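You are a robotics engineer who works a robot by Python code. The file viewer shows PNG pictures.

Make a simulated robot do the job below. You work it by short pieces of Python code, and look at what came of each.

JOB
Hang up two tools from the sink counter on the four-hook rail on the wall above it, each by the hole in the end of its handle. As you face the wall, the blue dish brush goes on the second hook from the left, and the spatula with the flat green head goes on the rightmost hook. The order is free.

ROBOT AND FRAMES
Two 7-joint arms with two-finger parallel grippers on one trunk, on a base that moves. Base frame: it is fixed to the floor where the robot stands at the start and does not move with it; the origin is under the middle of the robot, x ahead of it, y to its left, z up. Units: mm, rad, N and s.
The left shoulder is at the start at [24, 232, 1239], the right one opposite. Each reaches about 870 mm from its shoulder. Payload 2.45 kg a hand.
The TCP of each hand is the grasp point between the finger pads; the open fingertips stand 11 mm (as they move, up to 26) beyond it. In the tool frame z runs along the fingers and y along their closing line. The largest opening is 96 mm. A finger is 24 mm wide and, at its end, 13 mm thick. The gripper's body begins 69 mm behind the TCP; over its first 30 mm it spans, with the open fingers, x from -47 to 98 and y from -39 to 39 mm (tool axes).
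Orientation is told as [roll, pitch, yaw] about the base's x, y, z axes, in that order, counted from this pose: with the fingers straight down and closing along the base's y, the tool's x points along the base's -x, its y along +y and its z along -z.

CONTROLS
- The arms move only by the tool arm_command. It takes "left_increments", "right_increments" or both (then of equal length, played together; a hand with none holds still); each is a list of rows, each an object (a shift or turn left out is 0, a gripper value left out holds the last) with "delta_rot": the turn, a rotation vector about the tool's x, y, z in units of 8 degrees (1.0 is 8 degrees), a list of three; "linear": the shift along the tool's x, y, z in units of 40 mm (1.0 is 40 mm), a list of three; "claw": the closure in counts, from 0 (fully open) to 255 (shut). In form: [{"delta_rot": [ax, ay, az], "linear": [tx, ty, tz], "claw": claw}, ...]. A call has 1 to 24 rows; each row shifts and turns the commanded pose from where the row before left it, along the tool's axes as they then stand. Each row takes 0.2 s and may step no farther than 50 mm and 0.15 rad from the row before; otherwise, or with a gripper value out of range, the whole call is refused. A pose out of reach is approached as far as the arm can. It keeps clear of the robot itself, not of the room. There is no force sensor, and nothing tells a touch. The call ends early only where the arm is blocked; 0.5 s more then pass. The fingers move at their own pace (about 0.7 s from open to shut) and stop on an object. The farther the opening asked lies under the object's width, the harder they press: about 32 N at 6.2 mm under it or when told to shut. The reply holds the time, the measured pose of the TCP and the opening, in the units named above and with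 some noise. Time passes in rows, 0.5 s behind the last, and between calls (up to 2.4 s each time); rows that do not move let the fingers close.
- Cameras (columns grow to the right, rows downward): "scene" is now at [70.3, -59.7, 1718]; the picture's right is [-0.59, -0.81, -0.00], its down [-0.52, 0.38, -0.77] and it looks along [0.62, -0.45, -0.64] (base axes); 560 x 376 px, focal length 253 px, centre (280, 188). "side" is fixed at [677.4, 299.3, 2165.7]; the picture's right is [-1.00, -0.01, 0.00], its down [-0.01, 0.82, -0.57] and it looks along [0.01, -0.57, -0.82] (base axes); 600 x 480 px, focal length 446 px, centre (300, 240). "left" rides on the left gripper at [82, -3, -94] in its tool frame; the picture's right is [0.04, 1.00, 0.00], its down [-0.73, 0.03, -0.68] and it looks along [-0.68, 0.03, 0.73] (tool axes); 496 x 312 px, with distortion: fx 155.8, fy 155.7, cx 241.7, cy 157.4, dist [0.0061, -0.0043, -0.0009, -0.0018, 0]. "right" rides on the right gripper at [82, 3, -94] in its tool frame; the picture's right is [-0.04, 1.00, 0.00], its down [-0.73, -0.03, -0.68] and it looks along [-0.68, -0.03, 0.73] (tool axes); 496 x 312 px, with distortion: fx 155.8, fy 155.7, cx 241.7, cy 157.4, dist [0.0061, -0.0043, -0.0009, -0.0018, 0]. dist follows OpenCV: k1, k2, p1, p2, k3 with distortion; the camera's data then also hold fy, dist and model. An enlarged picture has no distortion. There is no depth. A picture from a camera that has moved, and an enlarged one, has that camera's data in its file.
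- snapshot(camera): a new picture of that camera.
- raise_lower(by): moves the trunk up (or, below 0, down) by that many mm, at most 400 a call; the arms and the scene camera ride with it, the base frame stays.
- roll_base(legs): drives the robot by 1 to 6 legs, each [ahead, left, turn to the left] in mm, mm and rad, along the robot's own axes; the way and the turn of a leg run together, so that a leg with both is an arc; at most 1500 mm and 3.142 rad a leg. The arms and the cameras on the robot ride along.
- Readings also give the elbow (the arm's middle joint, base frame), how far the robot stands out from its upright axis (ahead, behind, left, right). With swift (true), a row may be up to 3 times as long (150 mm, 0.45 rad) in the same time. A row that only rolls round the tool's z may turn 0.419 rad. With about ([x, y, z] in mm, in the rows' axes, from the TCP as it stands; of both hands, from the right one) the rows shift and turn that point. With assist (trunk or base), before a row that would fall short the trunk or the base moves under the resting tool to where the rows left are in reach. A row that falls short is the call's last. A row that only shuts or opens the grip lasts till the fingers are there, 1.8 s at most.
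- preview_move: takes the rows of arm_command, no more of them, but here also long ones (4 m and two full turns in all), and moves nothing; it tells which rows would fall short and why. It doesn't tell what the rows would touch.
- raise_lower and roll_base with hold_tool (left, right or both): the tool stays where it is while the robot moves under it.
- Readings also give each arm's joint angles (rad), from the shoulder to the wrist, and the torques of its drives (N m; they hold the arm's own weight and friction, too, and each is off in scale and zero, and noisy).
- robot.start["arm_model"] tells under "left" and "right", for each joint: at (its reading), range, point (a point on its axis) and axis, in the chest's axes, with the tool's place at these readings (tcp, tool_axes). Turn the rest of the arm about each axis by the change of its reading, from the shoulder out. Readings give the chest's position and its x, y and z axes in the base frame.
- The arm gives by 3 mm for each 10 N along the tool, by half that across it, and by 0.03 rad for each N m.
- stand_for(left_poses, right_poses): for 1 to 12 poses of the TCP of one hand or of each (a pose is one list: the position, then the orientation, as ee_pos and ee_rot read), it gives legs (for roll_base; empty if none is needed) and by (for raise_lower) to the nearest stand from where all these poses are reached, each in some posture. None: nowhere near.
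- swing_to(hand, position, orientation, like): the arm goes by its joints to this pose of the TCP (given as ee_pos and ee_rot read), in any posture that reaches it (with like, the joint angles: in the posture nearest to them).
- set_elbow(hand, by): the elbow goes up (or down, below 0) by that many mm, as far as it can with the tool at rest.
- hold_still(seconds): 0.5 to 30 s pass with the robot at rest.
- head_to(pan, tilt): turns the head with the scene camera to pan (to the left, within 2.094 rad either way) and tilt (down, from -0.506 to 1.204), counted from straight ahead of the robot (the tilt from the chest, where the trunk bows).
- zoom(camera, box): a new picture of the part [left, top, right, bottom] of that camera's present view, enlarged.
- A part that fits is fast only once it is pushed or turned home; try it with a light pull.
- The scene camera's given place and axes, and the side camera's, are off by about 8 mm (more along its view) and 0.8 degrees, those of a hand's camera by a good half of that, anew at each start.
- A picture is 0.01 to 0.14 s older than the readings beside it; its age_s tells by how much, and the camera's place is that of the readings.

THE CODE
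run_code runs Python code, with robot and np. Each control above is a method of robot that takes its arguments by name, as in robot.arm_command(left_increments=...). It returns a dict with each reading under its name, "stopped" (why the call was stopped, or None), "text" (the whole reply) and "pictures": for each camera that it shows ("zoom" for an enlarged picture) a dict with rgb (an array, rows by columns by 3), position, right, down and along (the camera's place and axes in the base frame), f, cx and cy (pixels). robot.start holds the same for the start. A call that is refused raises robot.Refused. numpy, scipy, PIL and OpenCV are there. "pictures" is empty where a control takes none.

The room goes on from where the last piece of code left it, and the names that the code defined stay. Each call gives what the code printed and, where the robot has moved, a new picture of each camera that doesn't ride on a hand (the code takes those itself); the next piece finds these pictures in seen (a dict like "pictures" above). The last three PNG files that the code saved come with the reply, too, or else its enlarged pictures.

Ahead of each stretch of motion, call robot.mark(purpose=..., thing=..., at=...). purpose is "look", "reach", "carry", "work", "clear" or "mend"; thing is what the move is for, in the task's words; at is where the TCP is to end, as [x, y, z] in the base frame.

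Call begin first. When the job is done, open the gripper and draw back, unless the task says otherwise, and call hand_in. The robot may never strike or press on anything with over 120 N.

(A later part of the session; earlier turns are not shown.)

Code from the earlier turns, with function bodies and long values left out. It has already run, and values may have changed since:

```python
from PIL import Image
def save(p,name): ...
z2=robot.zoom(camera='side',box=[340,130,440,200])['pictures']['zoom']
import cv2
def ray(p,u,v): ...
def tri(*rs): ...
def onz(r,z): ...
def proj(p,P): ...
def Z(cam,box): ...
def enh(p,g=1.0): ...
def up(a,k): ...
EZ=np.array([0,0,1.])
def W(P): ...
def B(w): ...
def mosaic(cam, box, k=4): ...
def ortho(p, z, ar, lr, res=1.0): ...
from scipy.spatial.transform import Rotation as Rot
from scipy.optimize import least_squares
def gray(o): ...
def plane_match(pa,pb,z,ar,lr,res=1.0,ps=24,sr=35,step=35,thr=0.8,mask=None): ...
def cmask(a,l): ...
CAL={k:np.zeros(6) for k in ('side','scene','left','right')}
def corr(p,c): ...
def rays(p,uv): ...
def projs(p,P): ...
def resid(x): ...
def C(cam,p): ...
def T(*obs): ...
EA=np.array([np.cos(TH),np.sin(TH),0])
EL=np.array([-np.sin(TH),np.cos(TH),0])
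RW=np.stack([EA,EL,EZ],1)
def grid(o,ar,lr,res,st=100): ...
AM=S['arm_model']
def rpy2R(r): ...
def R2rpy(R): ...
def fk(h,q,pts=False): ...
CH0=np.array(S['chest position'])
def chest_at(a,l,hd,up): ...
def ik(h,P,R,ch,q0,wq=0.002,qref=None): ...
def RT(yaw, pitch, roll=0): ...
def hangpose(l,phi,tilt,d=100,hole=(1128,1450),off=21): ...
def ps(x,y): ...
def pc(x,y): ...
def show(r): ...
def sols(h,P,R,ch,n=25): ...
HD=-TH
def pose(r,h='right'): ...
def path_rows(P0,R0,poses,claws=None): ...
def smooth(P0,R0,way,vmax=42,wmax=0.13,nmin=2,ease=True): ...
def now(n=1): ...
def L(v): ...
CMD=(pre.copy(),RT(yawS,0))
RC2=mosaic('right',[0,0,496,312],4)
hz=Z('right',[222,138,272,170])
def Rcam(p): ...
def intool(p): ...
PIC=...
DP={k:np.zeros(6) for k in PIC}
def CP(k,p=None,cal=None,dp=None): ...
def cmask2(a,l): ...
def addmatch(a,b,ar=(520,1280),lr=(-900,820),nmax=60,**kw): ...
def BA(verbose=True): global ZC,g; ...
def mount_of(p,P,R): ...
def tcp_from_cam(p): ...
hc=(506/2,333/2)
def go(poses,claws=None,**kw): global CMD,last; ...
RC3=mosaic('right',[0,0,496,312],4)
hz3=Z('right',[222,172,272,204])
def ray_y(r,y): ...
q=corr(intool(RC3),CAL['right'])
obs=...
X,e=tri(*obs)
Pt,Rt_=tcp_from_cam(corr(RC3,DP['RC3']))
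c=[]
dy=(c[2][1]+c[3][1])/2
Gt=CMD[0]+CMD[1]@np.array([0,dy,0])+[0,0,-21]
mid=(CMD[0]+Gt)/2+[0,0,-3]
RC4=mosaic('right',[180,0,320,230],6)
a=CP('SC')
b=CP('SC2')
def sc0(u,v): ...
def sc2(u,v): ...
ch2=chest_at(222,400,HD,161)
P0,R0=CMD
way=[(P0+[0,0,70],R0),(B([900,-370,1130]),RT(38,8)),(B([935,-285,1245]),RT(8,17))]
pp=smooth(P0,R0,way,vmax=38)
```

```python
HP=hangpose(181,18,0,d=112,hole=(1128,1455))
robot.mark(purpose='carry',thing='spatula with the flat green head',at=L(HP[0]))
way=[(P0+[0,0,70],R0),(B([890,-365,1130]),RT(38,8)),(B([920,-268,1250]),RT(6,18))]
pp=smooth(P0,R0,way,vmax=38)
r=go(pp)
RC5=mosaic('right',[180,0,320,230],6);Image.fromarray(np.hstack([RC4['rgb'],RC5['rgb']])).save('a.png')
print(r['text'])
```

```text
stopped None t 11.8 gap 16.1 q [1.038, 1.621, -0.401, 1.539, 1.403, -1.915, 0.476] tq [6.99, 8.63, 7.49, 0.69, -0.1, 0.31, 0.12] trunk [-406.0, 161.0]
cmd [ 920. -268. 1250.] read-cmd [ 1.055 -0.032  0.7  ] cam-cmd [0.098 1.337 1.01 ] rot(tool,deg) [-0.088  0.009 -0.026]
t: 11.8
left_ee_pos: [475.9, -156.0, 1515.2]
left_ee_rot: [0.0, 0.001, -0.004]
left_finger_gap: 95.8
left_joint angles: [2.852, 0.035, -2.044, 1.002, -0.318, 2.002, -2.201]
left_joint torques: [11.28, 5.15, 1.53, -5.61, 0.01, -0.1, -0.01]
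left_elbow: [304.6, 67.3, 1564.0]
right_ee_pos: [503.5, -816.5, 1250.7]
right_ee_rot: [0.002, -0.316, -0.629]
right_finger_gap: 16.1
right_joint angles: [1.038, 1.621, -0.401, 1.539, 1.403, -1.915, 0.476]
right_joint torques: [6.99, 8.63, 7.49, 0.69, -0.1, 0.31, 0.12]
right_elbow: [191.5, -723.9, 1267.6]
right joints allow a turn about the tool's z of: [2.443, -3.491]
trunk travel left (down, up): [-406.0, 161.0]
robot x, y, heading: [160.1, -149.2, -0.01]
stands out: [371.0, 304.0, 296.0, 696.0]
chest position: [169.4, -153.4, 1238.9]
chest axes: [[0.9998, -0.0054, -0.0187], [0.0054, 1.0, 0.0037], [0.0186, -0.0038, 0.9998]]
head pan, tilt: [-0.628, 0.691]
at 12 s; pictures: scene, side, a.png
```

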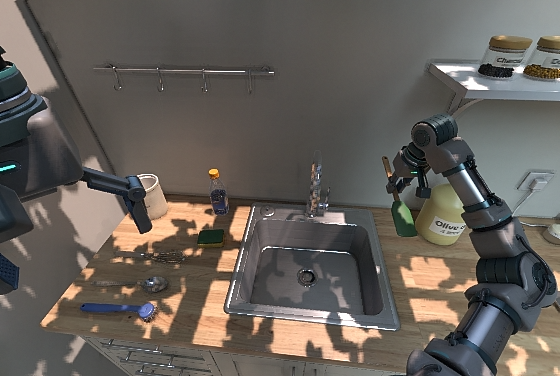

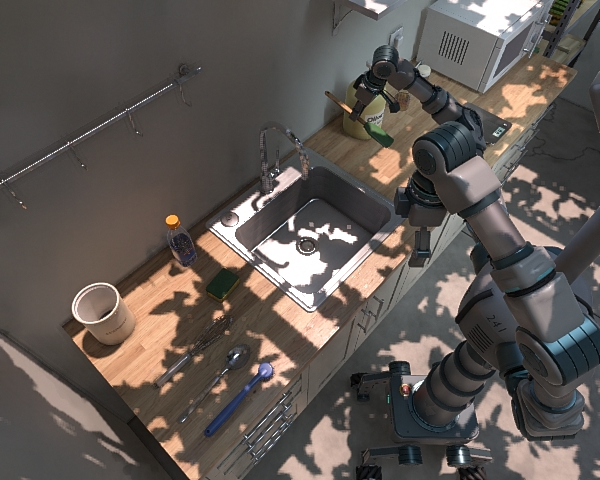

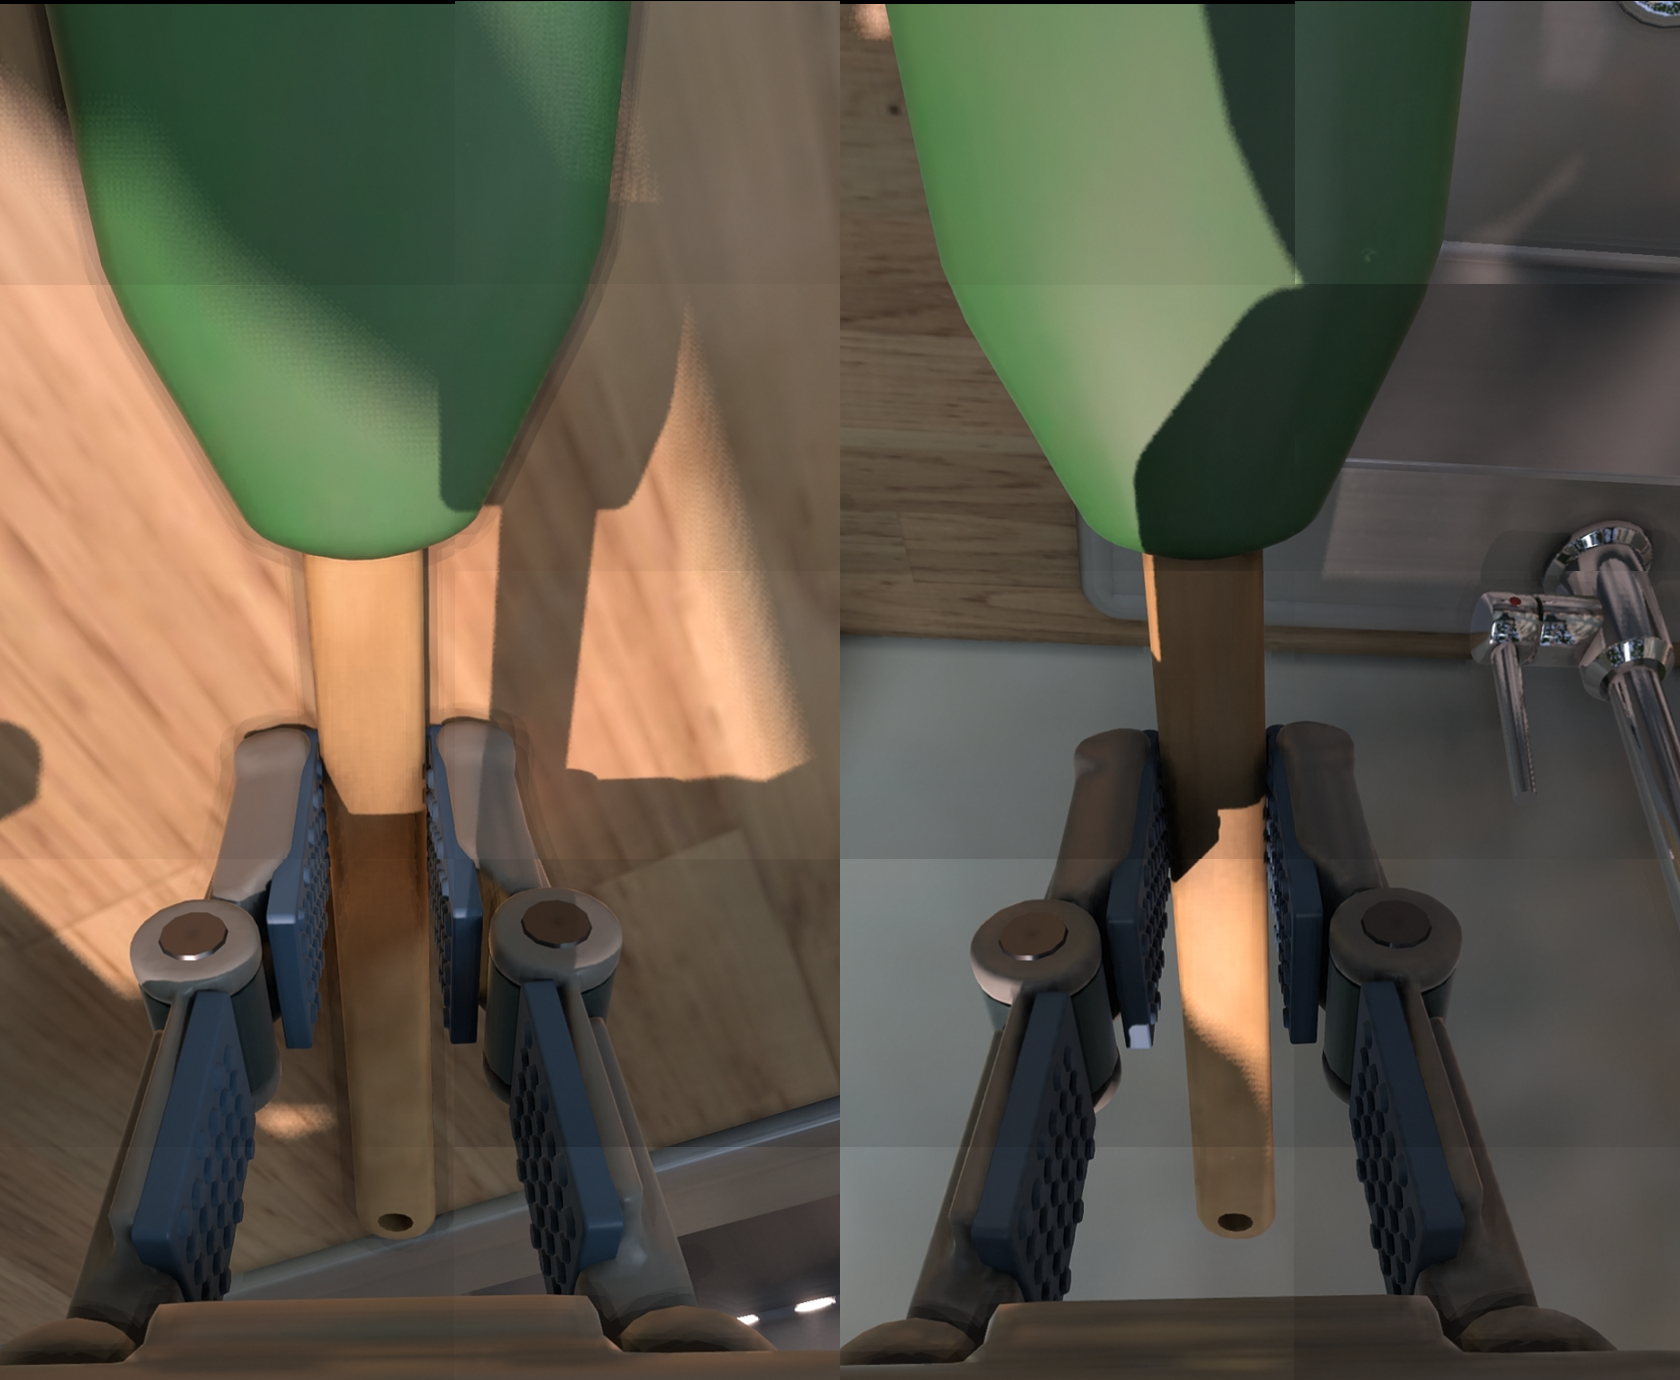

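```python
Pt,Rt_=tcp_from_cam(RC5)
hole_t=np.array([-111.7,0.1,16.5])
Xh=Pt+Rt_@hole_t
def zoom_at(cam,X,half,ref=None):
    p=C(cam,robot.snapshot(camera=cam)['pictures'][cam]);H,Wd=p['rgb'].shape[:2]
    u_,v_=proj(p,X);hw=half;hh=half*H/Wd
    return Z(cam,[int(round(u_-hw)),int(round(v_-hh)),int(round(u_+hw)),int(round(v_+hh))])
za=zoom_at('side',Xh,25);zb=zoom_at('scene',Xh,23)
print(proj(C('side',za),Xh),proj(C('scene',zb),Xh),za['f'],zb['f'])
Image.fromarray(up(za['rgb'],1.5)).save('a.png');Image.fromarray(up(zb['rgb'],1.5)).save('b.png')
print(Rt_.T@(C('side',za)['position']-Xh),Rt_.T@(C('scene',zb)['position']-Xh))
```

```text
[302.848 238.285] [283.86 187.85] 5346.3 3075.1
[  318.001  1005.533 -1042.716] [ 502.511  332.534 -614.289]
at 12 s; pictures: a.png, b.png
```

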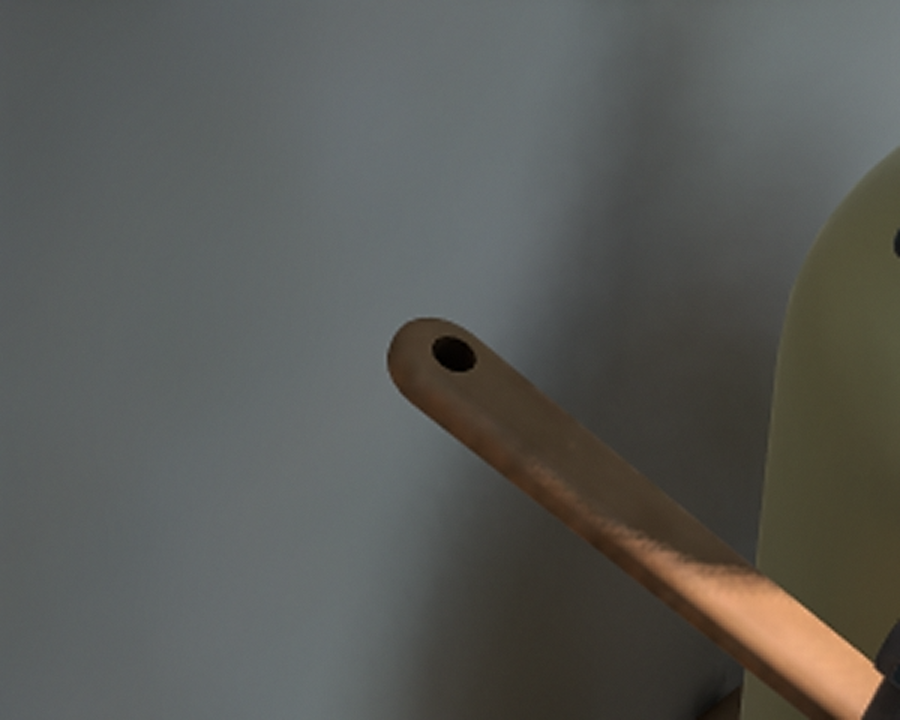

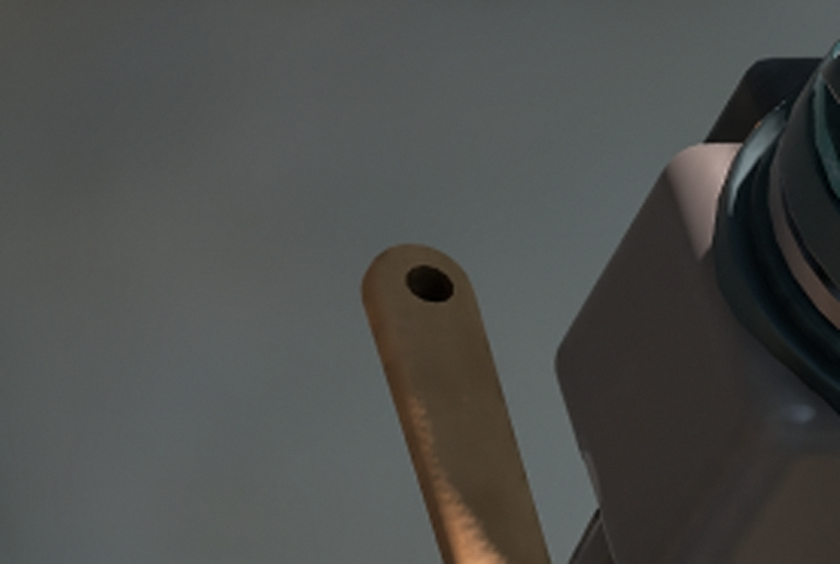

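```python
r=robot.raise_lower(by=161);print(r['text'])
ch=np.array(r['chest position']);hd=np.arctan2(r['chest axes'][0][1],r['chest axes'][0][0])
basepos=ch-Rot.from_euler('z',hd).as_matrix()@CH0;print(W(basepos),hd,W(pose(r)[0]))
d=Rot.from_euler('z',-hd).as_matrix()@(B([222,400,0])-basepos*[1,1,0])
if r['stopped'] is None and pose(r)[0][2]>1390:
    r=robot.roll_base(legs=[[float(d[0]),float(d[1]),0.0]]);print(r['text']);last=r
    ch=np.array(r['chest position']);hd=np.arctan2(r['chest axes'][0][1],r['chest axes'][0][0])
    print(W(ch-Rot.from_euler('z',hd).as_matrix()@CH0),hd,W(pose(r)[0]))
```

```text
t: 14.3
left_ee_pos: [476.9, -156.8, 1674.9]
left_ee_rot: [-0.003, -0.002, -0.006]
left_finger_gap: 95.8
left_joint angles: [2.841, 0.019, -2.079, 0.979, -0.298, 2.007, -2.229]
left_joint torques: [10.11, 4.86, 1.01, -6.23, -0.03, 0.07, -0.07]
left_elbow: [297.9, 63.7, 1724.0]
right_ee_pos: [504.2, -815.5, 1411.3]
right_ee_rot: [0.001, -0.314, -0.629]
right_finger_gap: 16.1
right_joint angles: [0.874, 1.597, -0.237, 1.524, 1.379, -1.934, 0.471]
right_joint torques: [8.25, 9.85, 7.86, 0.59, -0.25, 0.2, 0.02]
right_elbow: [197.9, -723.1, 1420.5]
trunk travel left (down, up): [-567.0, 0.0]
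robot x, y, heading: [160.1, -149.1, -0.01]
stands out: [372.0, 304.0, 295.0, 696.0]
chest position: [166.3, -155.1, 1397.9]
chest axes: [[1.0, -0.0053, -0.0011], [0.0053, 1.0, 0.0037], [0.0011, -0.0037, 1.0]]
head pan, tilt: [-0.628, 0.691]
[219.475  -5.499 161.5  ] -0.005299950375169707 [ 920.904 -266.821 1411.3  ]
t: 17.4
left_ee_pos: [753.1, 143.9, 1675.6]
left_ee_rot: [0.0, 0.0, -0.007]
left_finger_gap: 95.8
left_joint angles: [2.841, 0.023, -2.079, 0.983, -0.298, 2.007, -2.231]
left_joint torques: [11.33, 5.08, 1.15, -5.74, 0.02, -0.14, -0.03]
left_elbow: [572.0, 365.0, 1723.0]
right_ee_pos: [777.1, -515.7, 1411.5]
right_ee_rot: [0.0, -0.313, -0.631]
right_finger_gap: 16.1
right_joint angles: [0.876, 1.597, -0.237, 1.529, 1.379, -1.934, 0.476]
right_joint torques: [8.01, 10.56, 7.79, 0.84, -0.1, 0.18, 0.07]
right_elbow: [470.4, -420.6, 1423.3]
trunk travel left (down, up): [-566.0, 1.0]
robot x, y, heading: [442.2, 146.8, -0.015]
stands out: [373.0, 311.0, 295.0, 695.0]
chest position: [440.9, 146.9, 1396.3]
chest axes: [[1.0, -0.0071, -0.0016], [0.0071, 1.0, 0.004], [0.0016, -0.004, 1.0]]
head pan, tilt: [-0.628, 0.693]
[220.647 402.691 159.9  ] -0.007099880699941662 [ 922.294  138.583 1411.5  ]
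at 17 s; pictures: scene, side
```

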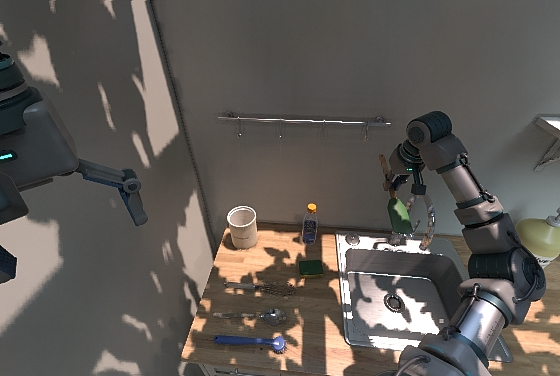

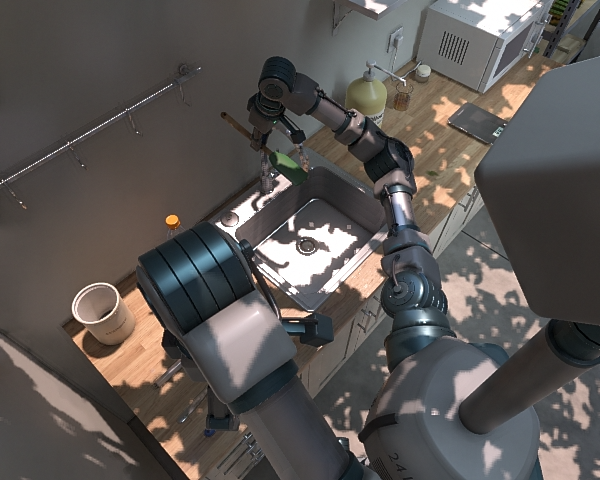

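```python
CMD=(pose(last)[0],pose(last)[1])
p=robot.snapshot(camera='right')['pictures']['right'];Pc,Rc=tcp_from_cam(p)
CMD=((Pc+pose(last)[0])/2,Rot.from_matrix([Rc,pose(last)[1]]).mean().as_matrix());print(W(CMD[0]),RW.T@CMD[1])
H4=B([1140,181,1445]);H2=B([1140,481,1445])
def zoom_avg(cam,X,half,n=4):
    zs=[zoom_at(cam,X,half) for i in range(n)]
    z=dict(zs[0]);z['rgb']=np.mean([a['rgb'] for a in zs],0);return z
k4s=zoom_avg('side',H4,20);k4c=zoom_avg('scene',H4,20)
Image.fromarray(up(enh(k4s,0.8),1.6)).save('a.png');Image.fromarray(up(enh(k4c,0.8),1.7)).save('b.png')
RC6=mosaic('right',[0,0,496,312],4);LC6=mosaic('left',[0,0,496,312],4)
Image.fromarray(np.vstack([RC6['rgb'][::2,::2],LC6['rgb'][::2,::2]])).save('c.png')
print(proj(C('right',RC6),H4)/2,proj(C('left',LC6),H4)/2,proj(C('right',RC6),H2)/2,proj(C('left',LC6),H2)/2)
```

```text
[ 922.952  139.312 1410.954] [[-0.946 -0.104  0.306]
 [-0.099  0.995  0.031]
 [-0.307 -0.001 -0.952]]
[513.68  449.524] [-98.256 299.84 ] [803.665 447.49 ] [168.22  389.627]
at 17 s; pictures: a.png, b.png, c.png
```

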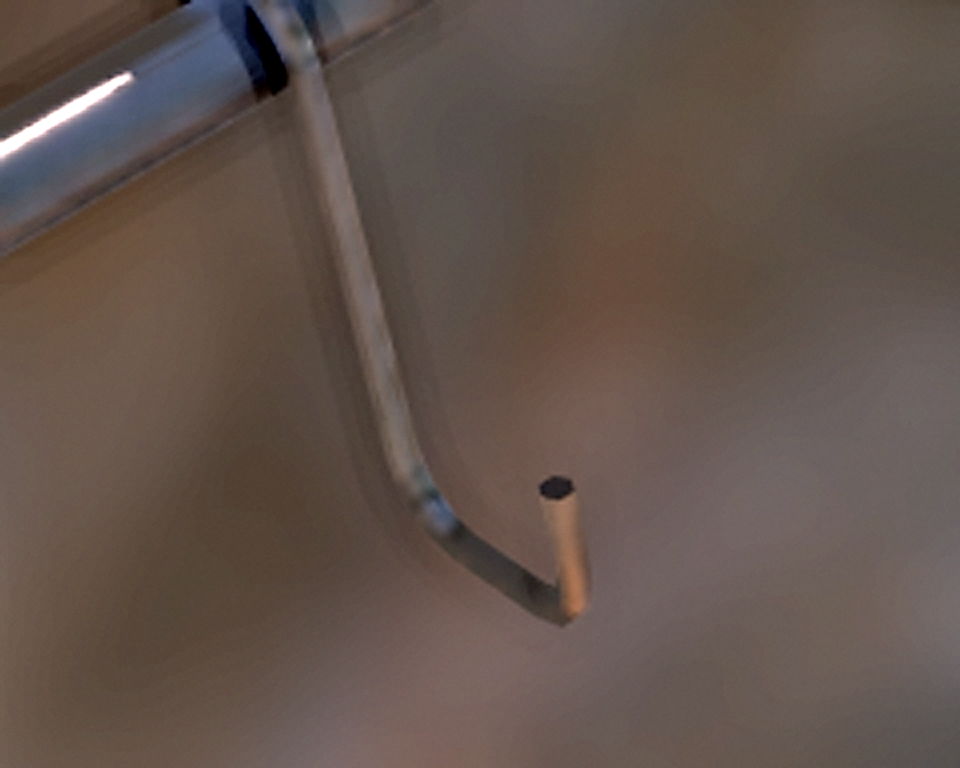

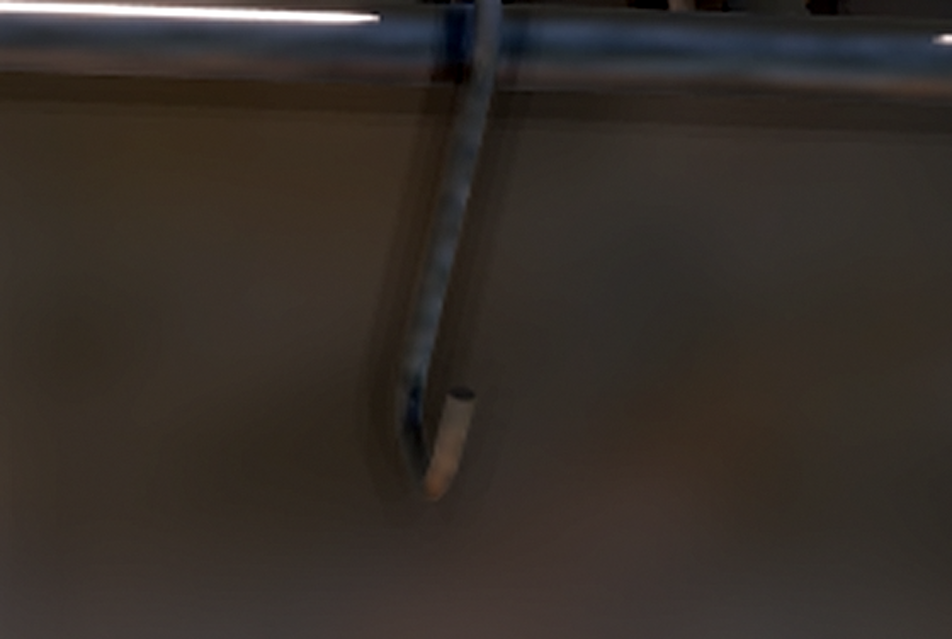

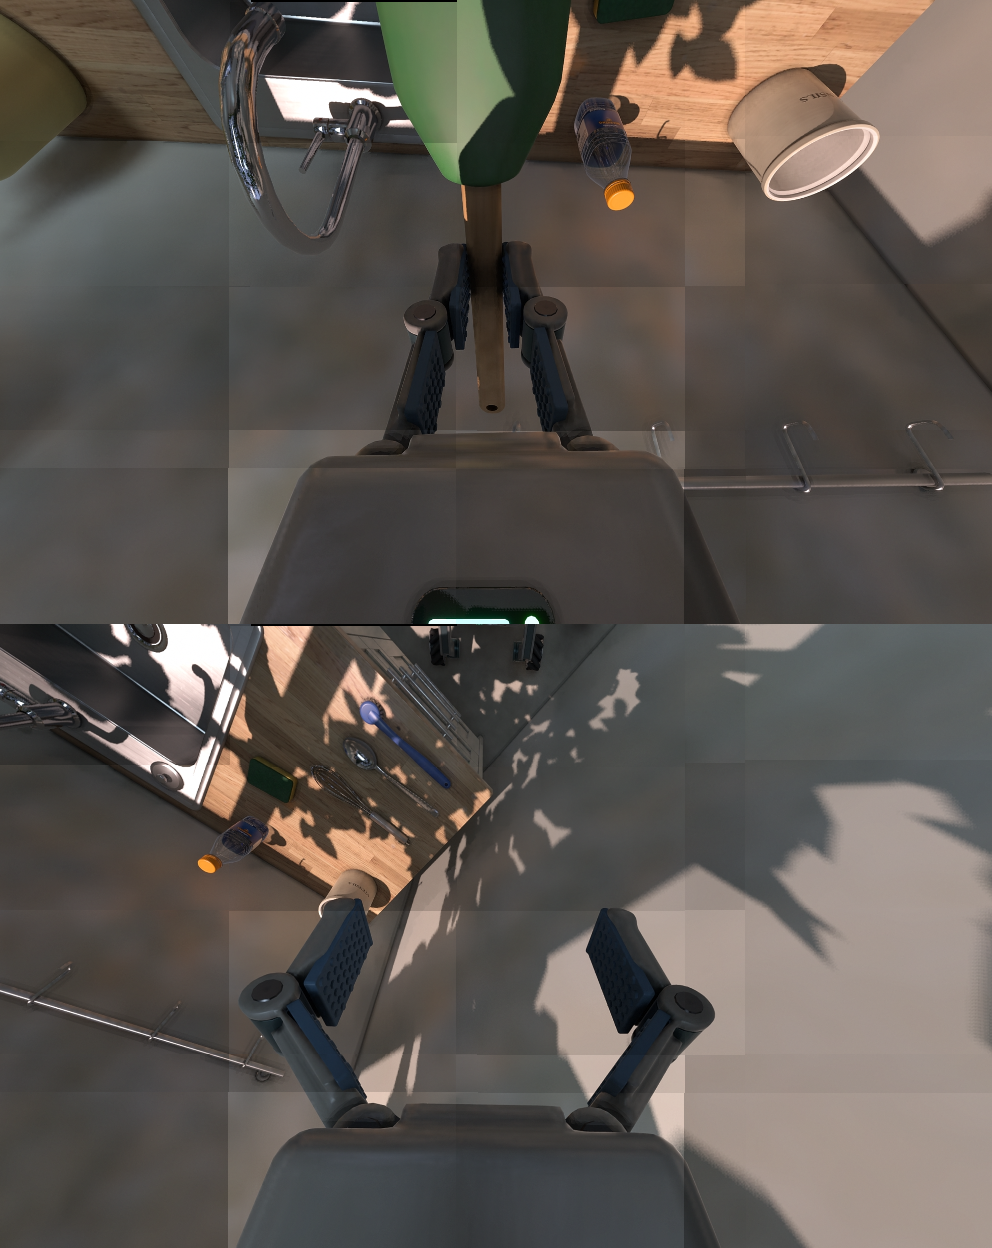

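```python
def vplane(p,l,ar,zr,res=0.1):
    Zg,A=np.meshgrid(np.arange(zr[1],zr[0],-res),np.arange(ar[0],ar[1],res),indexing='ij')
    P=A[...,None]*EA+l*EL+Zg[...,None]*EZ-p['position'];d=P@p['along']
    u_=p['cx']+p['f']*(P@p['right'])/d;v_=p['cy']+p['f']*(P@p['down'])/d
    o=cv2.remap(np.asarray(p['rgb'],np.float32),(u_-0.5).astype(np.float32),(v_-0.5).astype(np.float32),cv2.INTER_CUBIC,borderMode=cv2.BORDER_REPLICATE)
    o=enh({'rgb':o},0.8).copy()
    for a in np.arange(np.ceil(ar[0]/10)*10,ar[1],10):
        x=int((a-ar[0])/res);o[::4,x]=(255,255,0);cv2.putText(o,str(int(a)),(x+2,12),0,0.4,(255,255,255),1)
    for z in np.arange(np.ceil(zr[0]/10)*10+0.0,zr[1],10):
        y=min(int((zr[1]-z)/res),o.shape[0]-1);o[y,::4]=(255,255,0);cv2.putText(o,str(int(z)),(2,y-2),0,0.4,(255,255,255),1)
    return o
k1r=Z('right',[440,200,496,252]);k2r=Z('right',[375,203,430,252])
k2s=zoom_avg('side',H2,20,1);k2c=zoom_avg('scene',H2,20,1);k2l=zoom_avg('left',H2,24,1)
Image.fromarray(np.hstack([up(enh(k1r,.8),1.8),up(enh(k2r,.8),1.8)])).save('a.png')
P,e=T(('side',k4s,556.5/1.6,488/1.6),('scene',k4c,462/1.7,394/1.7));print('tip4',W(P),e);l4=W(P)[1]
ar=(1110,1180);zr=(1412,1497)
Image.fromarray(np.hstack([vplane(C('right',k1r),l4+450,ar,zr,.14),vplane(C('right',k2r),l4+300,ar,zr,.14),vplane(C('side',k4s),l4,ar,zr,.14)])).save('b.png')
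```

```text
tip4 [1126.08   182.947 1439.954] [0.8 0.8]
at 17 s; pictures: a.png, b.png
```

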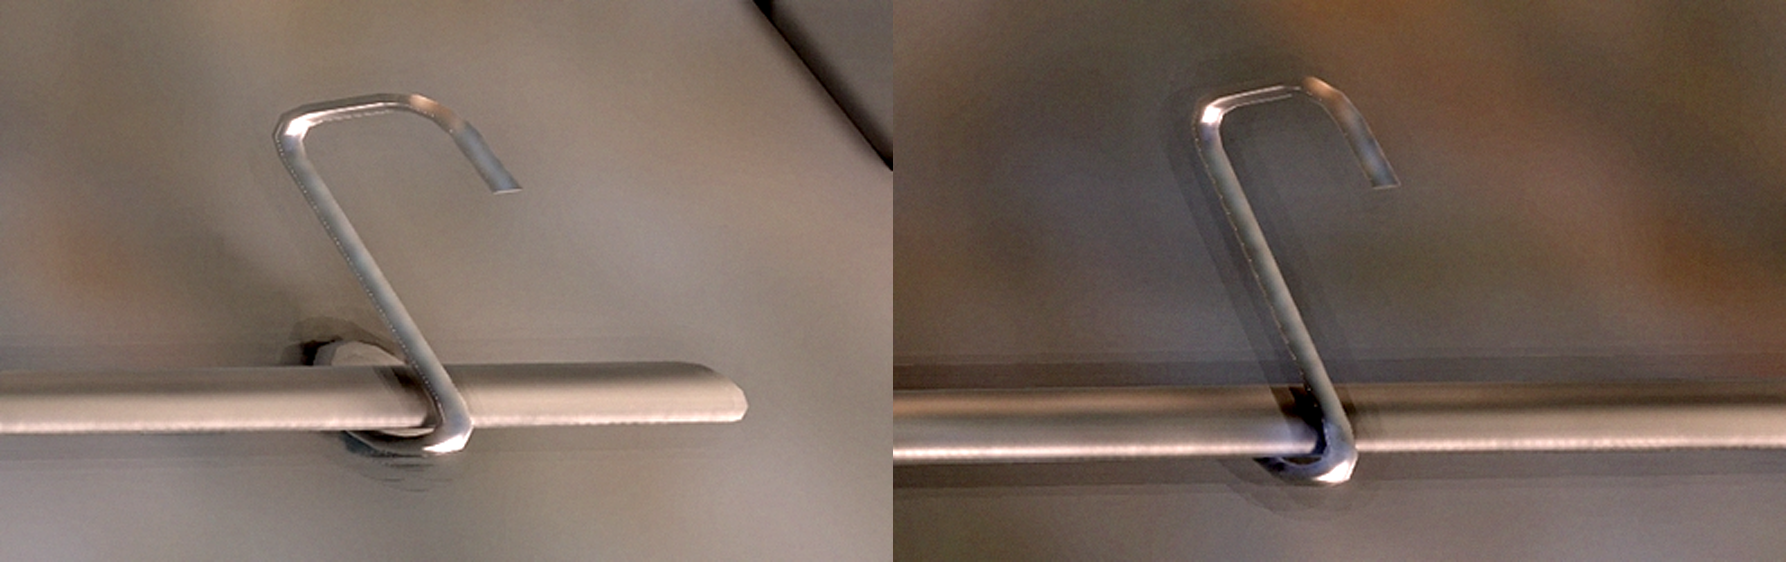

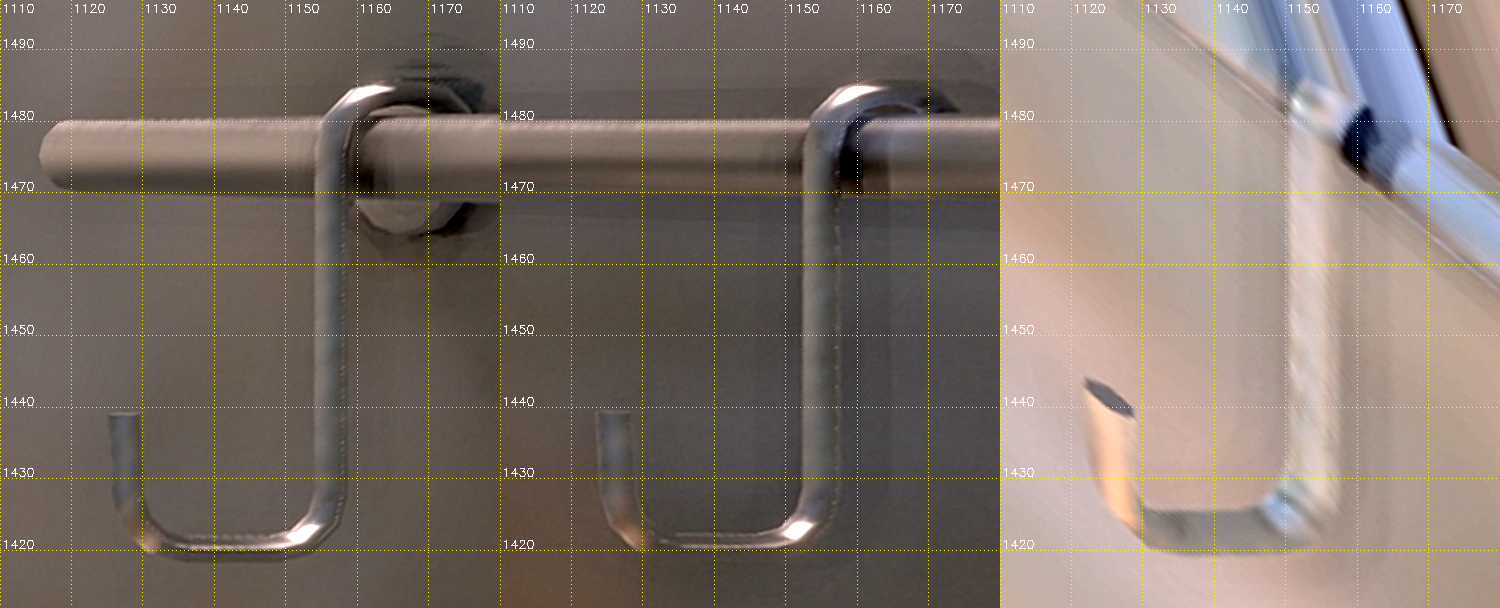

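```python
chN=(np.array(last['chest position']),np.array(last['chest axes']).T)
def holepose(a,l,z,phi,ht,tilt=0):
    R=RT(0,phi+tilt);return B([a,l,z])-R@ht,R
htm=np.array([-111.7,0.1,21.7])   # middle of the hole in the tool frame
seq=[(1126,1452,8),(1126,1434,8),(1127.5,1423.5,45),(1134,1419,85)]
def ik_el(h,P,R,ch,q0,ez):
    c,A=ch;Pl=A.T@(P-c);Rl=A.T@R;rg=np.array(AM[h]['range'])
    def f(q):
        p,r,ps,_=fk(h,q,True);return np.concatenate([(p-Pl)/100,Rot.from_matrix(r@Rl.T).as_rotvec(),[0.0001*((c+A@ps[3])[2]-ez)],1e-4*(q-q0)])
    s=least_squares(f,np.clip(q0,rg[:,0]+.03,rg[:,1]-.03),bounds=(rg[:,0]+.01,rg[:,1]-.01))
    return s.x,np.linalg.norm(s.fun[:3])*100,np.linalg.norm(s.fun[3:6]),W(c+A@fk(h,s.x,True)[2][3])
print(W(chN[0]+chN[1]@fk('right',np.array(last['right_joint angles']))[0]))
for nm,q0 in (('nat',[2.4,1.1,-2,0.7,1.5,-1.85,0.3]),('flip',[-0.7,2.1,1.0,0.7,1.6,-1.85,0.3])):
  for ez in (1490,1530,1570,1600):
    q=np.array(q0);print(nm,ez)
    for a,z,phi in seq:
        r=ik_el('right',*holepose(a,183,z,phi,htm),chN,q,ez-(phi-8)*1.2);q=r[0];print('    ',phi,show(r))
```

```text
[ 917.942  140.378 1413.381]
nat 1490
     8 q=[ 2.09  1.02 -1.38  0.58  1.12 -2.    0.18] err=0.0,0.000 elbow=[ 709.  157. 1504.]
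     8 q=[ 2.06  1.07 -1.41  0.68  1.19 -1.98  0.24] err=0.0,0.000 elbow=[ 709.  141. 1490.]
     45 q=[ 0.3   1.7  -0.12  1.57  1.17 -1.16  0.78] err=0.0,0.000 elbow=[ 633.    2. 1446.]
     85 q=[ 0.42  1.6  -0.64  1.56 -0.11 -0.71  1.82] err=0.0,0.000 elbow=[ 642.    6. 1398.]
nat 1530
     8 q=[ 2.32  1.   -2.03  0.58  1.58 -1.86  0.21] err=0.0,0.000 elbow=[ 696.  148. 1530.]
     8 q=[ 2.4   1.03 -2.24  0.68  1.72 -1.79  0.26] err=0.0,0.000 elbow=[ 691.  133. 1530.]
     45 q=[ 0.2   1.83 -0.17  1.57  1.28 -1.03  0.84] err=0.0,0.000 elbow=[ 624.    5. 1486.]
     85 q=[-0.2   1.73 -0.18  1.56 -0.14 -0.73  2.04] err=0.0,0.000 elbow=[ 649.   17. 1438.]
nat 1570
     8 q=[ 2.47  0.92 -2.56  0.58  1.98 -1.74  0.19] err=0.0,0.000 elbow=[ 686.  152. 1554.]
     8 q=[ 2.5   0.97 -2.56  0.68  1.95 -1.71  0.24] err=0.0,0.000 elbow=[ 684.  137. 1548.]
     45 q=[ 0.12  1.97 -0.23  1.57  1.39 -0.88  0.88] err=0.0,0.000 elbow=[ 617.   16. 1526.]
     85 q=[-0.32  1.87 -0.21  1.56 -0.16 -0.75  2.27] err=0.0,0.000 elbow=[ 657.   38. 1478.]
nat 1600
     8 q=[ 2.47  0.92 -2.56  0.58  1.98 -1.74  0.19] err=0.0,0.000 elbow=[ 686.  152. 1554.]
     8 q=[ 2.5   0.97 -2.56  0.68  1.95 -1.71  0.24] err=0.0,0.000 elbow=[ 684.  137. 1548.]
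     45 q=[ 0.05  2.07 -0.29  1.57  1.48 -0.77  0.9 ] err=0.0,0.000 elbow=[ 612.   31. 1556.]
     85 q=[-0.41  1.99 -0.27  1.56 -0.17 -0.77  2.46] err=0.0,0.000 elbow=[ 664.   62. 1508.]
flip 1490
     8 q=[-1.06  2.13  1.77  0.58  1.12 -2.    0.18] err=0.0,0.000 elbow=[ 709.  157. 1504.]
     8 q=[-1.09  2.07  1.73  0.68  1.19 -1.98  0.24] err=0.0,0.000 elbow=[ 709.  141. 1490.]
     45 q=[-1.14  1.56  1.46  1.57  1.06 -1.29  0.71] err=0.0,0.000 elbow=[ 642.    6. 1406.]
     85 q=[-1.14  1.55  0.95  1.56 -0.1  -0.7   1.77] err=0.0,0.000 elbow=[ 640.    5. 1388.]
flip 1530
     8 q=[-0.82  2.14  1.11  0.58  1.58 -1.86  0.21] err=0.0,0.000 elbow=[ 696.  148. 1530.]
     8 q=[-0.74  2.11  0.9   0.68  1.72 -1.79  0.26] err=0.0,0.000 elbow=[ 691.  133. 1530.]
     45 q=[-1.14  1.56  1.46  1.57  1.06 -1.29  0.71] err=0.0,0.000 elbow=[ 642.    6. 1406.]
     85 q=[-1.14  1.55  0.95  1.56 -0.1  -0.7   1.77] err=0.0,0.000 elbow=[ 640.    5. 1388.]
flip 1570
     8 q=[-0.62  2.29  0.26  0.58  2.26 -1.67  0.14] err=0.0,0.000 elbow=[ 680.  162. 1570.]
     8 q=[-0.58  2.27  0.22  0.68  2.26 -1.61  0.18] err=0.0,0.000 elbow=[ 676.  150. 1570.]
     45 q=[ 0.12  1.97 -0.23  1.57  1.39 -0.88  0.88] err=0.0,0.000 elbow=[ 617.   16. 1526.]
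     85 q=[-0.32  1.87 -0.21  1.56 -0.16 -0.75  2.27] err=0.0,0.000 elbow=[ 657.   38. 1478.]
flip 1600
     8 q=[-0.63  2.46 -0.34  0.58  2.85 -1.56 -0.01] err=0.0,0.000 elbow=[ 674.  195. 1592.]
     8 q=[-0.6   2.46 -0.37  0.68  2.85 -1.49  0.  ] err=0.0,0.000 elbow=[ 669.  191. 1597.]
     45 q=[ 0.05  2.07 -0.29  1.57  1.48 -0.77  0.9 ] err=0.0,0.000 elbow=[ 612.   31. 1556.]
     85 q=[-0.41  1.99 -0.27  1.56 -0.17 -0.77  2.46] err=0.0,0.000 elbow=[ 664.   62. 1508.]
at 17 s; pictures: none, as the robot has not moved
```

```python
pre1=holepose(1112,183,1464,9,htm)
pp=smooth(*CMD,[pre1],vmax=35)
allp=pp+[holepose(a,183,z,phi,htm) for a,z,phi in [(1126,1452,8),(1126,1434,8),(1126,1428,20),(1127.5,1423.5,45),(1130,1420,65),(1134,1419,85)]]
r=robot.preview_move(right_increments=path_rows(*CMD,allp));print(r['text'],len(pp))
qn=np.array(last['right_joint angles'])
for q0,ez in (([-0.62,2.29,0.26,0.58,2.26,-1.67,0.14],1560),([-0.62,2.29,0.26,0.58,2.26,-1.67,0.14],1575),([2.3,1.,-2,0.6,1.6,-1.86,0.2],1535)):
    r=ik_el('right',*pre1,chN,np.array(q0),ez);print(show(r))
    for s_ in np.linspace(0,1,7):
        P,R,p,_=fk('right',qn+(r[0]-qn)*s_,True);c,A=chN;print('   hole',np.round(W(c+A@(P+R@htm))),'z',np.round(RW.T@A@R[:,2],2),'elbow',np.round(W(c+A@p[3])))
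```

```text
every row is in reach 4
q=[-0.55  2.17  0.58  0.73  1.92 -1.74  0.27] err=0.0,0.000 elbow=[ 673.  127. 1560.]
   hole [1030.  152. 1428.] z [ 0.31  0.03 -0.95] elbow [ 635.    0. 1421.]
   hole [1034.  102. 1416.] z [ 0.24  0.01 -0.97] elbow [ 621.   -9. 1446.]
   hole [1039.   69. 1423.] z [ 0.19 -0.   -0.98] elbow [ 615.   -6. 1478.]
   hole [1049.   60. 1442.] z [ 0.17 -0.02 -0.98] elbow [ 619.   10. 1511.]
   hole [1066.   77. 1462.] z [ 0.17 -0.03 -0.99] elbow [ 631.   39. 1539.]
   hole [1088.  120. 1472.] z [ 0.17 -0.02 -0.99] elbow [ 650.   79. 1557.]
   hole [1112.  183. 1464.] z [ 0.16 -0.   -0.99] elbow [ 673.  127. 1560.]
q=[-0.5   2.23  0.35  0.73  2.1  -1.68  0.24] err=0.0,0.000 elbow=[ 667.  134. 1575.]
   hole [1030.  152. 1428.] z [ 0.31  0.03 -0.95] elbow [ 635.    0. 1421.]
   hole [1033.  104. 1407.] z [ 0.22  0.02 -0.98] elbow [ 620.  -10. 1448.]
   hole [1036.   72. 1409.] z [ 0.16  0.01 -0.99] elbow [ 612.   -7. 1482.]
   hole [1045.   61. 1425.] z [ 0.14 -0.   -0.99] elbow [ 614.    9. 1517.]
   hole [1062.   76. 1447.] z [ 0.14 -0.01 -0.99] elbow [ 625.   40. 1549.]
   hole [1085.  117. 1464.] z [ 0.15 -0.01 -0.99] elbow [ 644.   82. 1569.]
   hole [1112.  183. 1464.] z [ 0.16 -0.   -0.99] elbow [ 667.  134. 1575.]
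q=[ 2.45  1.05 -2.15  0.73  1.63 -1.86  0.3 ] err=0.0,0.000 elbow=[ 685.  123. 1535.]
   hole [1030.  152. 1428.] z [ 0.31  0.03 -0.95] elbow [ 635.    0. 1421.]
   hole [1050.  176. 1369.] z [ 0.18  0.11 -0.98] elbow [ 655.   21. 1404.]
   hole [1065.  211. 1334.] z [ 0.09  0.15 -0.98] elbow [ 676.   47. 1403.]
   hole [1079.  240. 1325.] z [ 0.03  0.15 -0.99] elbow [ 693.   75. 1418.]
   hole [1094.  251. 1344.] z [ 0.03  0.12 -0.99] elbow [ 702.  100. 1448.]
   hole [1107.  234. 1390.] z [ 0.07  0.06 -1.  ] elbow [ 700.  117. 1489.]
   hole [1112.  183. 1464.] z [ 0.16 -0.   -0.99] elbow [ 685.  123. 1535.]
at 17 s; pictures: scene, side
```

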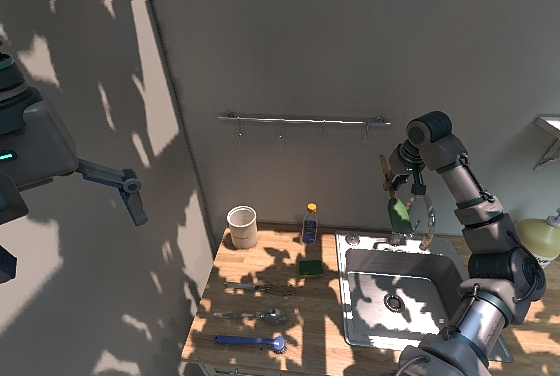

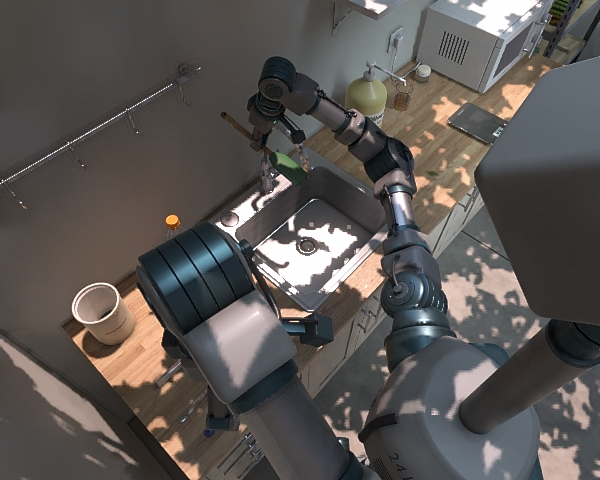

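```python
pre1=holepose(1106,163,1464,10,htm)
pp=smooth(*CMD,[pre1],vmax=32)
r=go(pp);print(r['right_elbow'],W(r['chest position']))
def views(X,tag=''):
    vs=dict(side=zoom_at('side',X,24),scene=zoom_at('scene',X,24),right=Z('right',[212,168,282,222]))
    return vs
V1=views(B([1125,175,1445]))
def showv(V,k=1.5):
    Image.fromarray(up(enh(V['side'],.8),k)).save('a.png');Image.fromarray(up(enh(V['scene'],.8),k)).save('b.png');Image.fromarray(up(enh(V['right'],.8),2)).save('c.png')
showv(V1)
```

```text
stopped None t 19.8 gap 16.1 q [-0.368, 2.135, 0.38, 0.885, 1.958, -1.686, 0.305] tq [11.23, 14.27, 6.41, -3.26, 0.02, 0.04, 0.06] trunk [-566.0, 1.0]
cmd [ 992.229  162.9   1465.974] read-cmd [-2.788  0.123  0.326] cam-cmd [-1.692  0.703 -0.707] rot(tool,deg) [-0.147 -0.183 -0.013]
[551.6, -365.9, 1573.9] [ 229.345  404.959 1399.4  ]
at 20 s; pictures: scene, side, a.png, b.png, c.png
```

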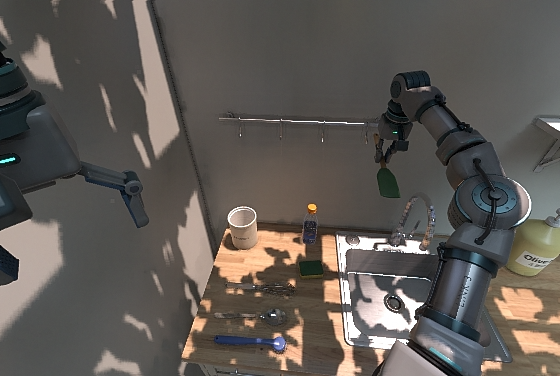

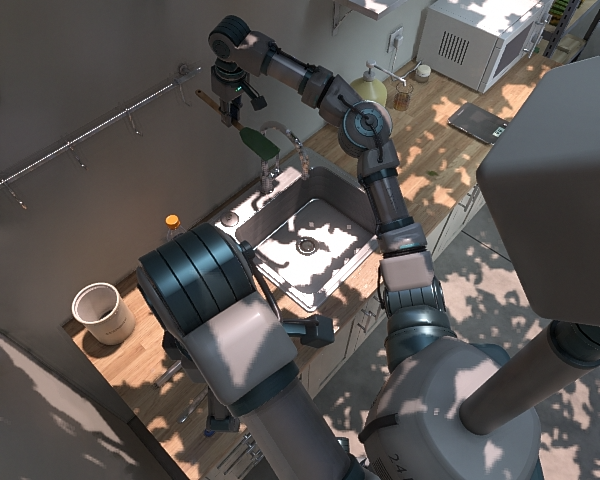

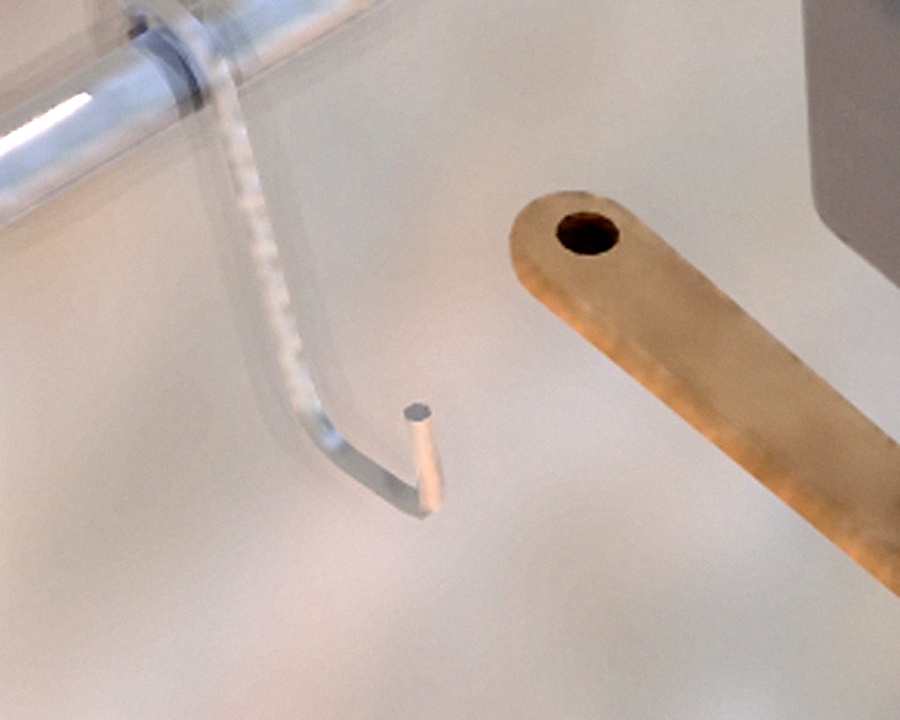

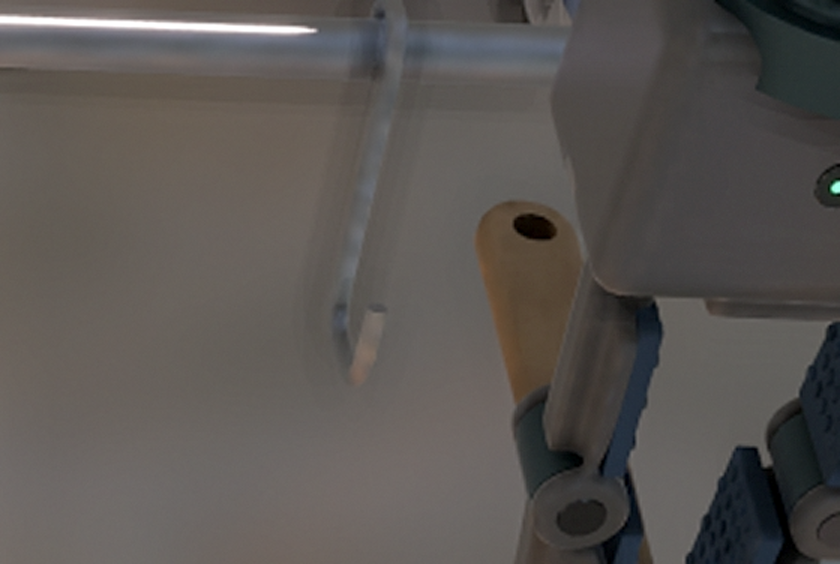

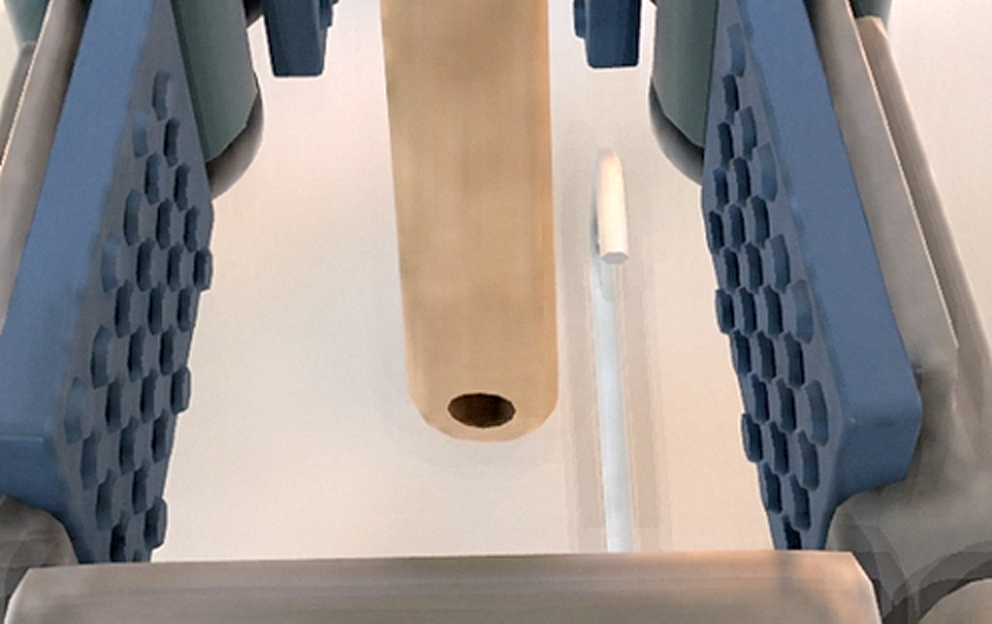

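```python
def rel(V,hole,tip):
    ks=dict(side=1.5,scene=1.5,right=2)
    Xh,eh=tri(*[ray(C(c,V[c]),hole[c][0]/ks[c],hole[c][1]/ks[c]) for c in hole])
    Xt,et=tri(*[ray(C(c,V[c]),tip[c][0]/ks[c],tip[c][1]/ks[c]) for c in tip])
    return Xh,Xt,np.round(eh,2),np.round(et,2)
hole=dict(side=(588,233),scene=(535,226.5),right=(481.5,410));tip=dict(side=(417.5,412),scene=(377,308),right=(614.5,258))
for cs in (('side','scene','right'),('side','right'),('side','scene'),('scene','right')):
    Xh,Xt,eh,et=rel(V1,{c:hole[c] for c in cs},{c:tip[c] for c in cs});print(cs,W(Xh),W(Xt),W(Xt-Xh),eh,et)
Pc,Rc=tcp_from_cam(V1['right']);print('hole by tool',W(Pc+Rc@hole_t),'by cmd',W(CMD[0]+CMD[1]@hole_t))
q=corr(intool(V1['right']),CAL['right']);o,d=ray(q,481.5/2,410/2);print(o+d*(-111.7-o[0])/d[0])
# handle direction and roll in the tool frame
for uv in ((381,5),(549,5),(406,380),(558,380)):
    o,d=ray(q,uv[0]/2,uv[1]/2);print(o+d*(19.5-o[2])/d[2])
```

```text
('side', 'scene', 'right') [1105.897  162.773 1467.989] [1127.084  181.925 1438.723] [ 21.186  19.152 -29.266] [0.72 0.08 0.71] [0.86 0.19 0.67]
('side', 'right') [1105.91   162.804 1468.02 ] [1127.013  181.896 1438.864] [ 21.103  19.092 -29.157] [0.71 0.71] [0.76 0.76]
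('side', 'scene') [1106.725  162.21  1467.756] [1128.06   181.396 1438.4  ] [ 21.335  19.185 -29.356] [0.35 0.35] [0.5 0.5]
('scene', 'right') [1104.867  163.12  1468.111] [1126.421  182.205 1438.642] [ 21.554  19.085 -29.469] [0.32 0.32] [0.22 0.22]
hole by tool [1103.394  163.77  1468.775] by cmd [1105.097  163.    1469.121]
[-111.7     -0.411   16.967]
[-42.444  -8.018  19.5  ]
[-43.197   8.071  19.5  ]
[-108.722   -9.413   19.5  ]
[-109.584    8.957   19.5  ]
at 20 s; pictures: none, as the robot has not moved
```

```python
Xh,Xt,_,_=rel(V1,hole,tip);TIP4=Xt.copy()
D=B([21.3-1.8,19.15,-29.3+14.3])
P0,R0=CMD
pp=[(P0+D*[0.55,0.55,0.3],R0),(P0+D*[0.95,0.95,0.75],R0),(P0+D,R0)]
r=go(pp)
def views(X):
    return dict(side=Z('side',BOX['side']),scene=Z('scene',BOX['scene']),right=Z('right',[212,168,282,222]))
def boxof(cam,X,half):
    p=C(cam,robot.snapshot(camera=cam)['pictures'][cam]);H,Wd=p['rgb'].shape[:2];u_,v_=proj(p,X);hh=half*H/Wd
    return [int(round(u_-half)),int(round(v_-hh)),int(round(u_+half)),int(round(v_+hh))]
BOX={c:boxof(c,B([1125,175,1445]),24) for c in ('side','scene')}
V2=views(None);showv(V2)
for c in ('side','scene'): print(c,V1[c]['cx'],V1[c]['cy'],V2[c]['cx'],V2[c]['cy'],V1[c]['f'],V2[c]['f'])
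```

```text
stopped None t 20.9 gap 16.1 q [-0.511, 2.176, 0.424, 0.789, 2.011, -1.644, 0.279] tq [13.46, 13.54, 5.97, -3.72, -0.07, 0.13, 0.09] trunk [-566.0, 1.0]
cmd [1011.729  182.05  1450.974] read-cmd [-0.285  0.325 -1.574] cam-cmd [-0.158  1.412 -0.891] rot(tool,deg) [-0.035 -0.071 -0.071]
side 1629.2 1981.5 1629.2 1981.5 5483.3 5483.3
scene -770.0 771.3 -770.0 771.3 2946.9 2946.9
at 21 s; pictures: scene, side, a.png, b.png, c.png
```

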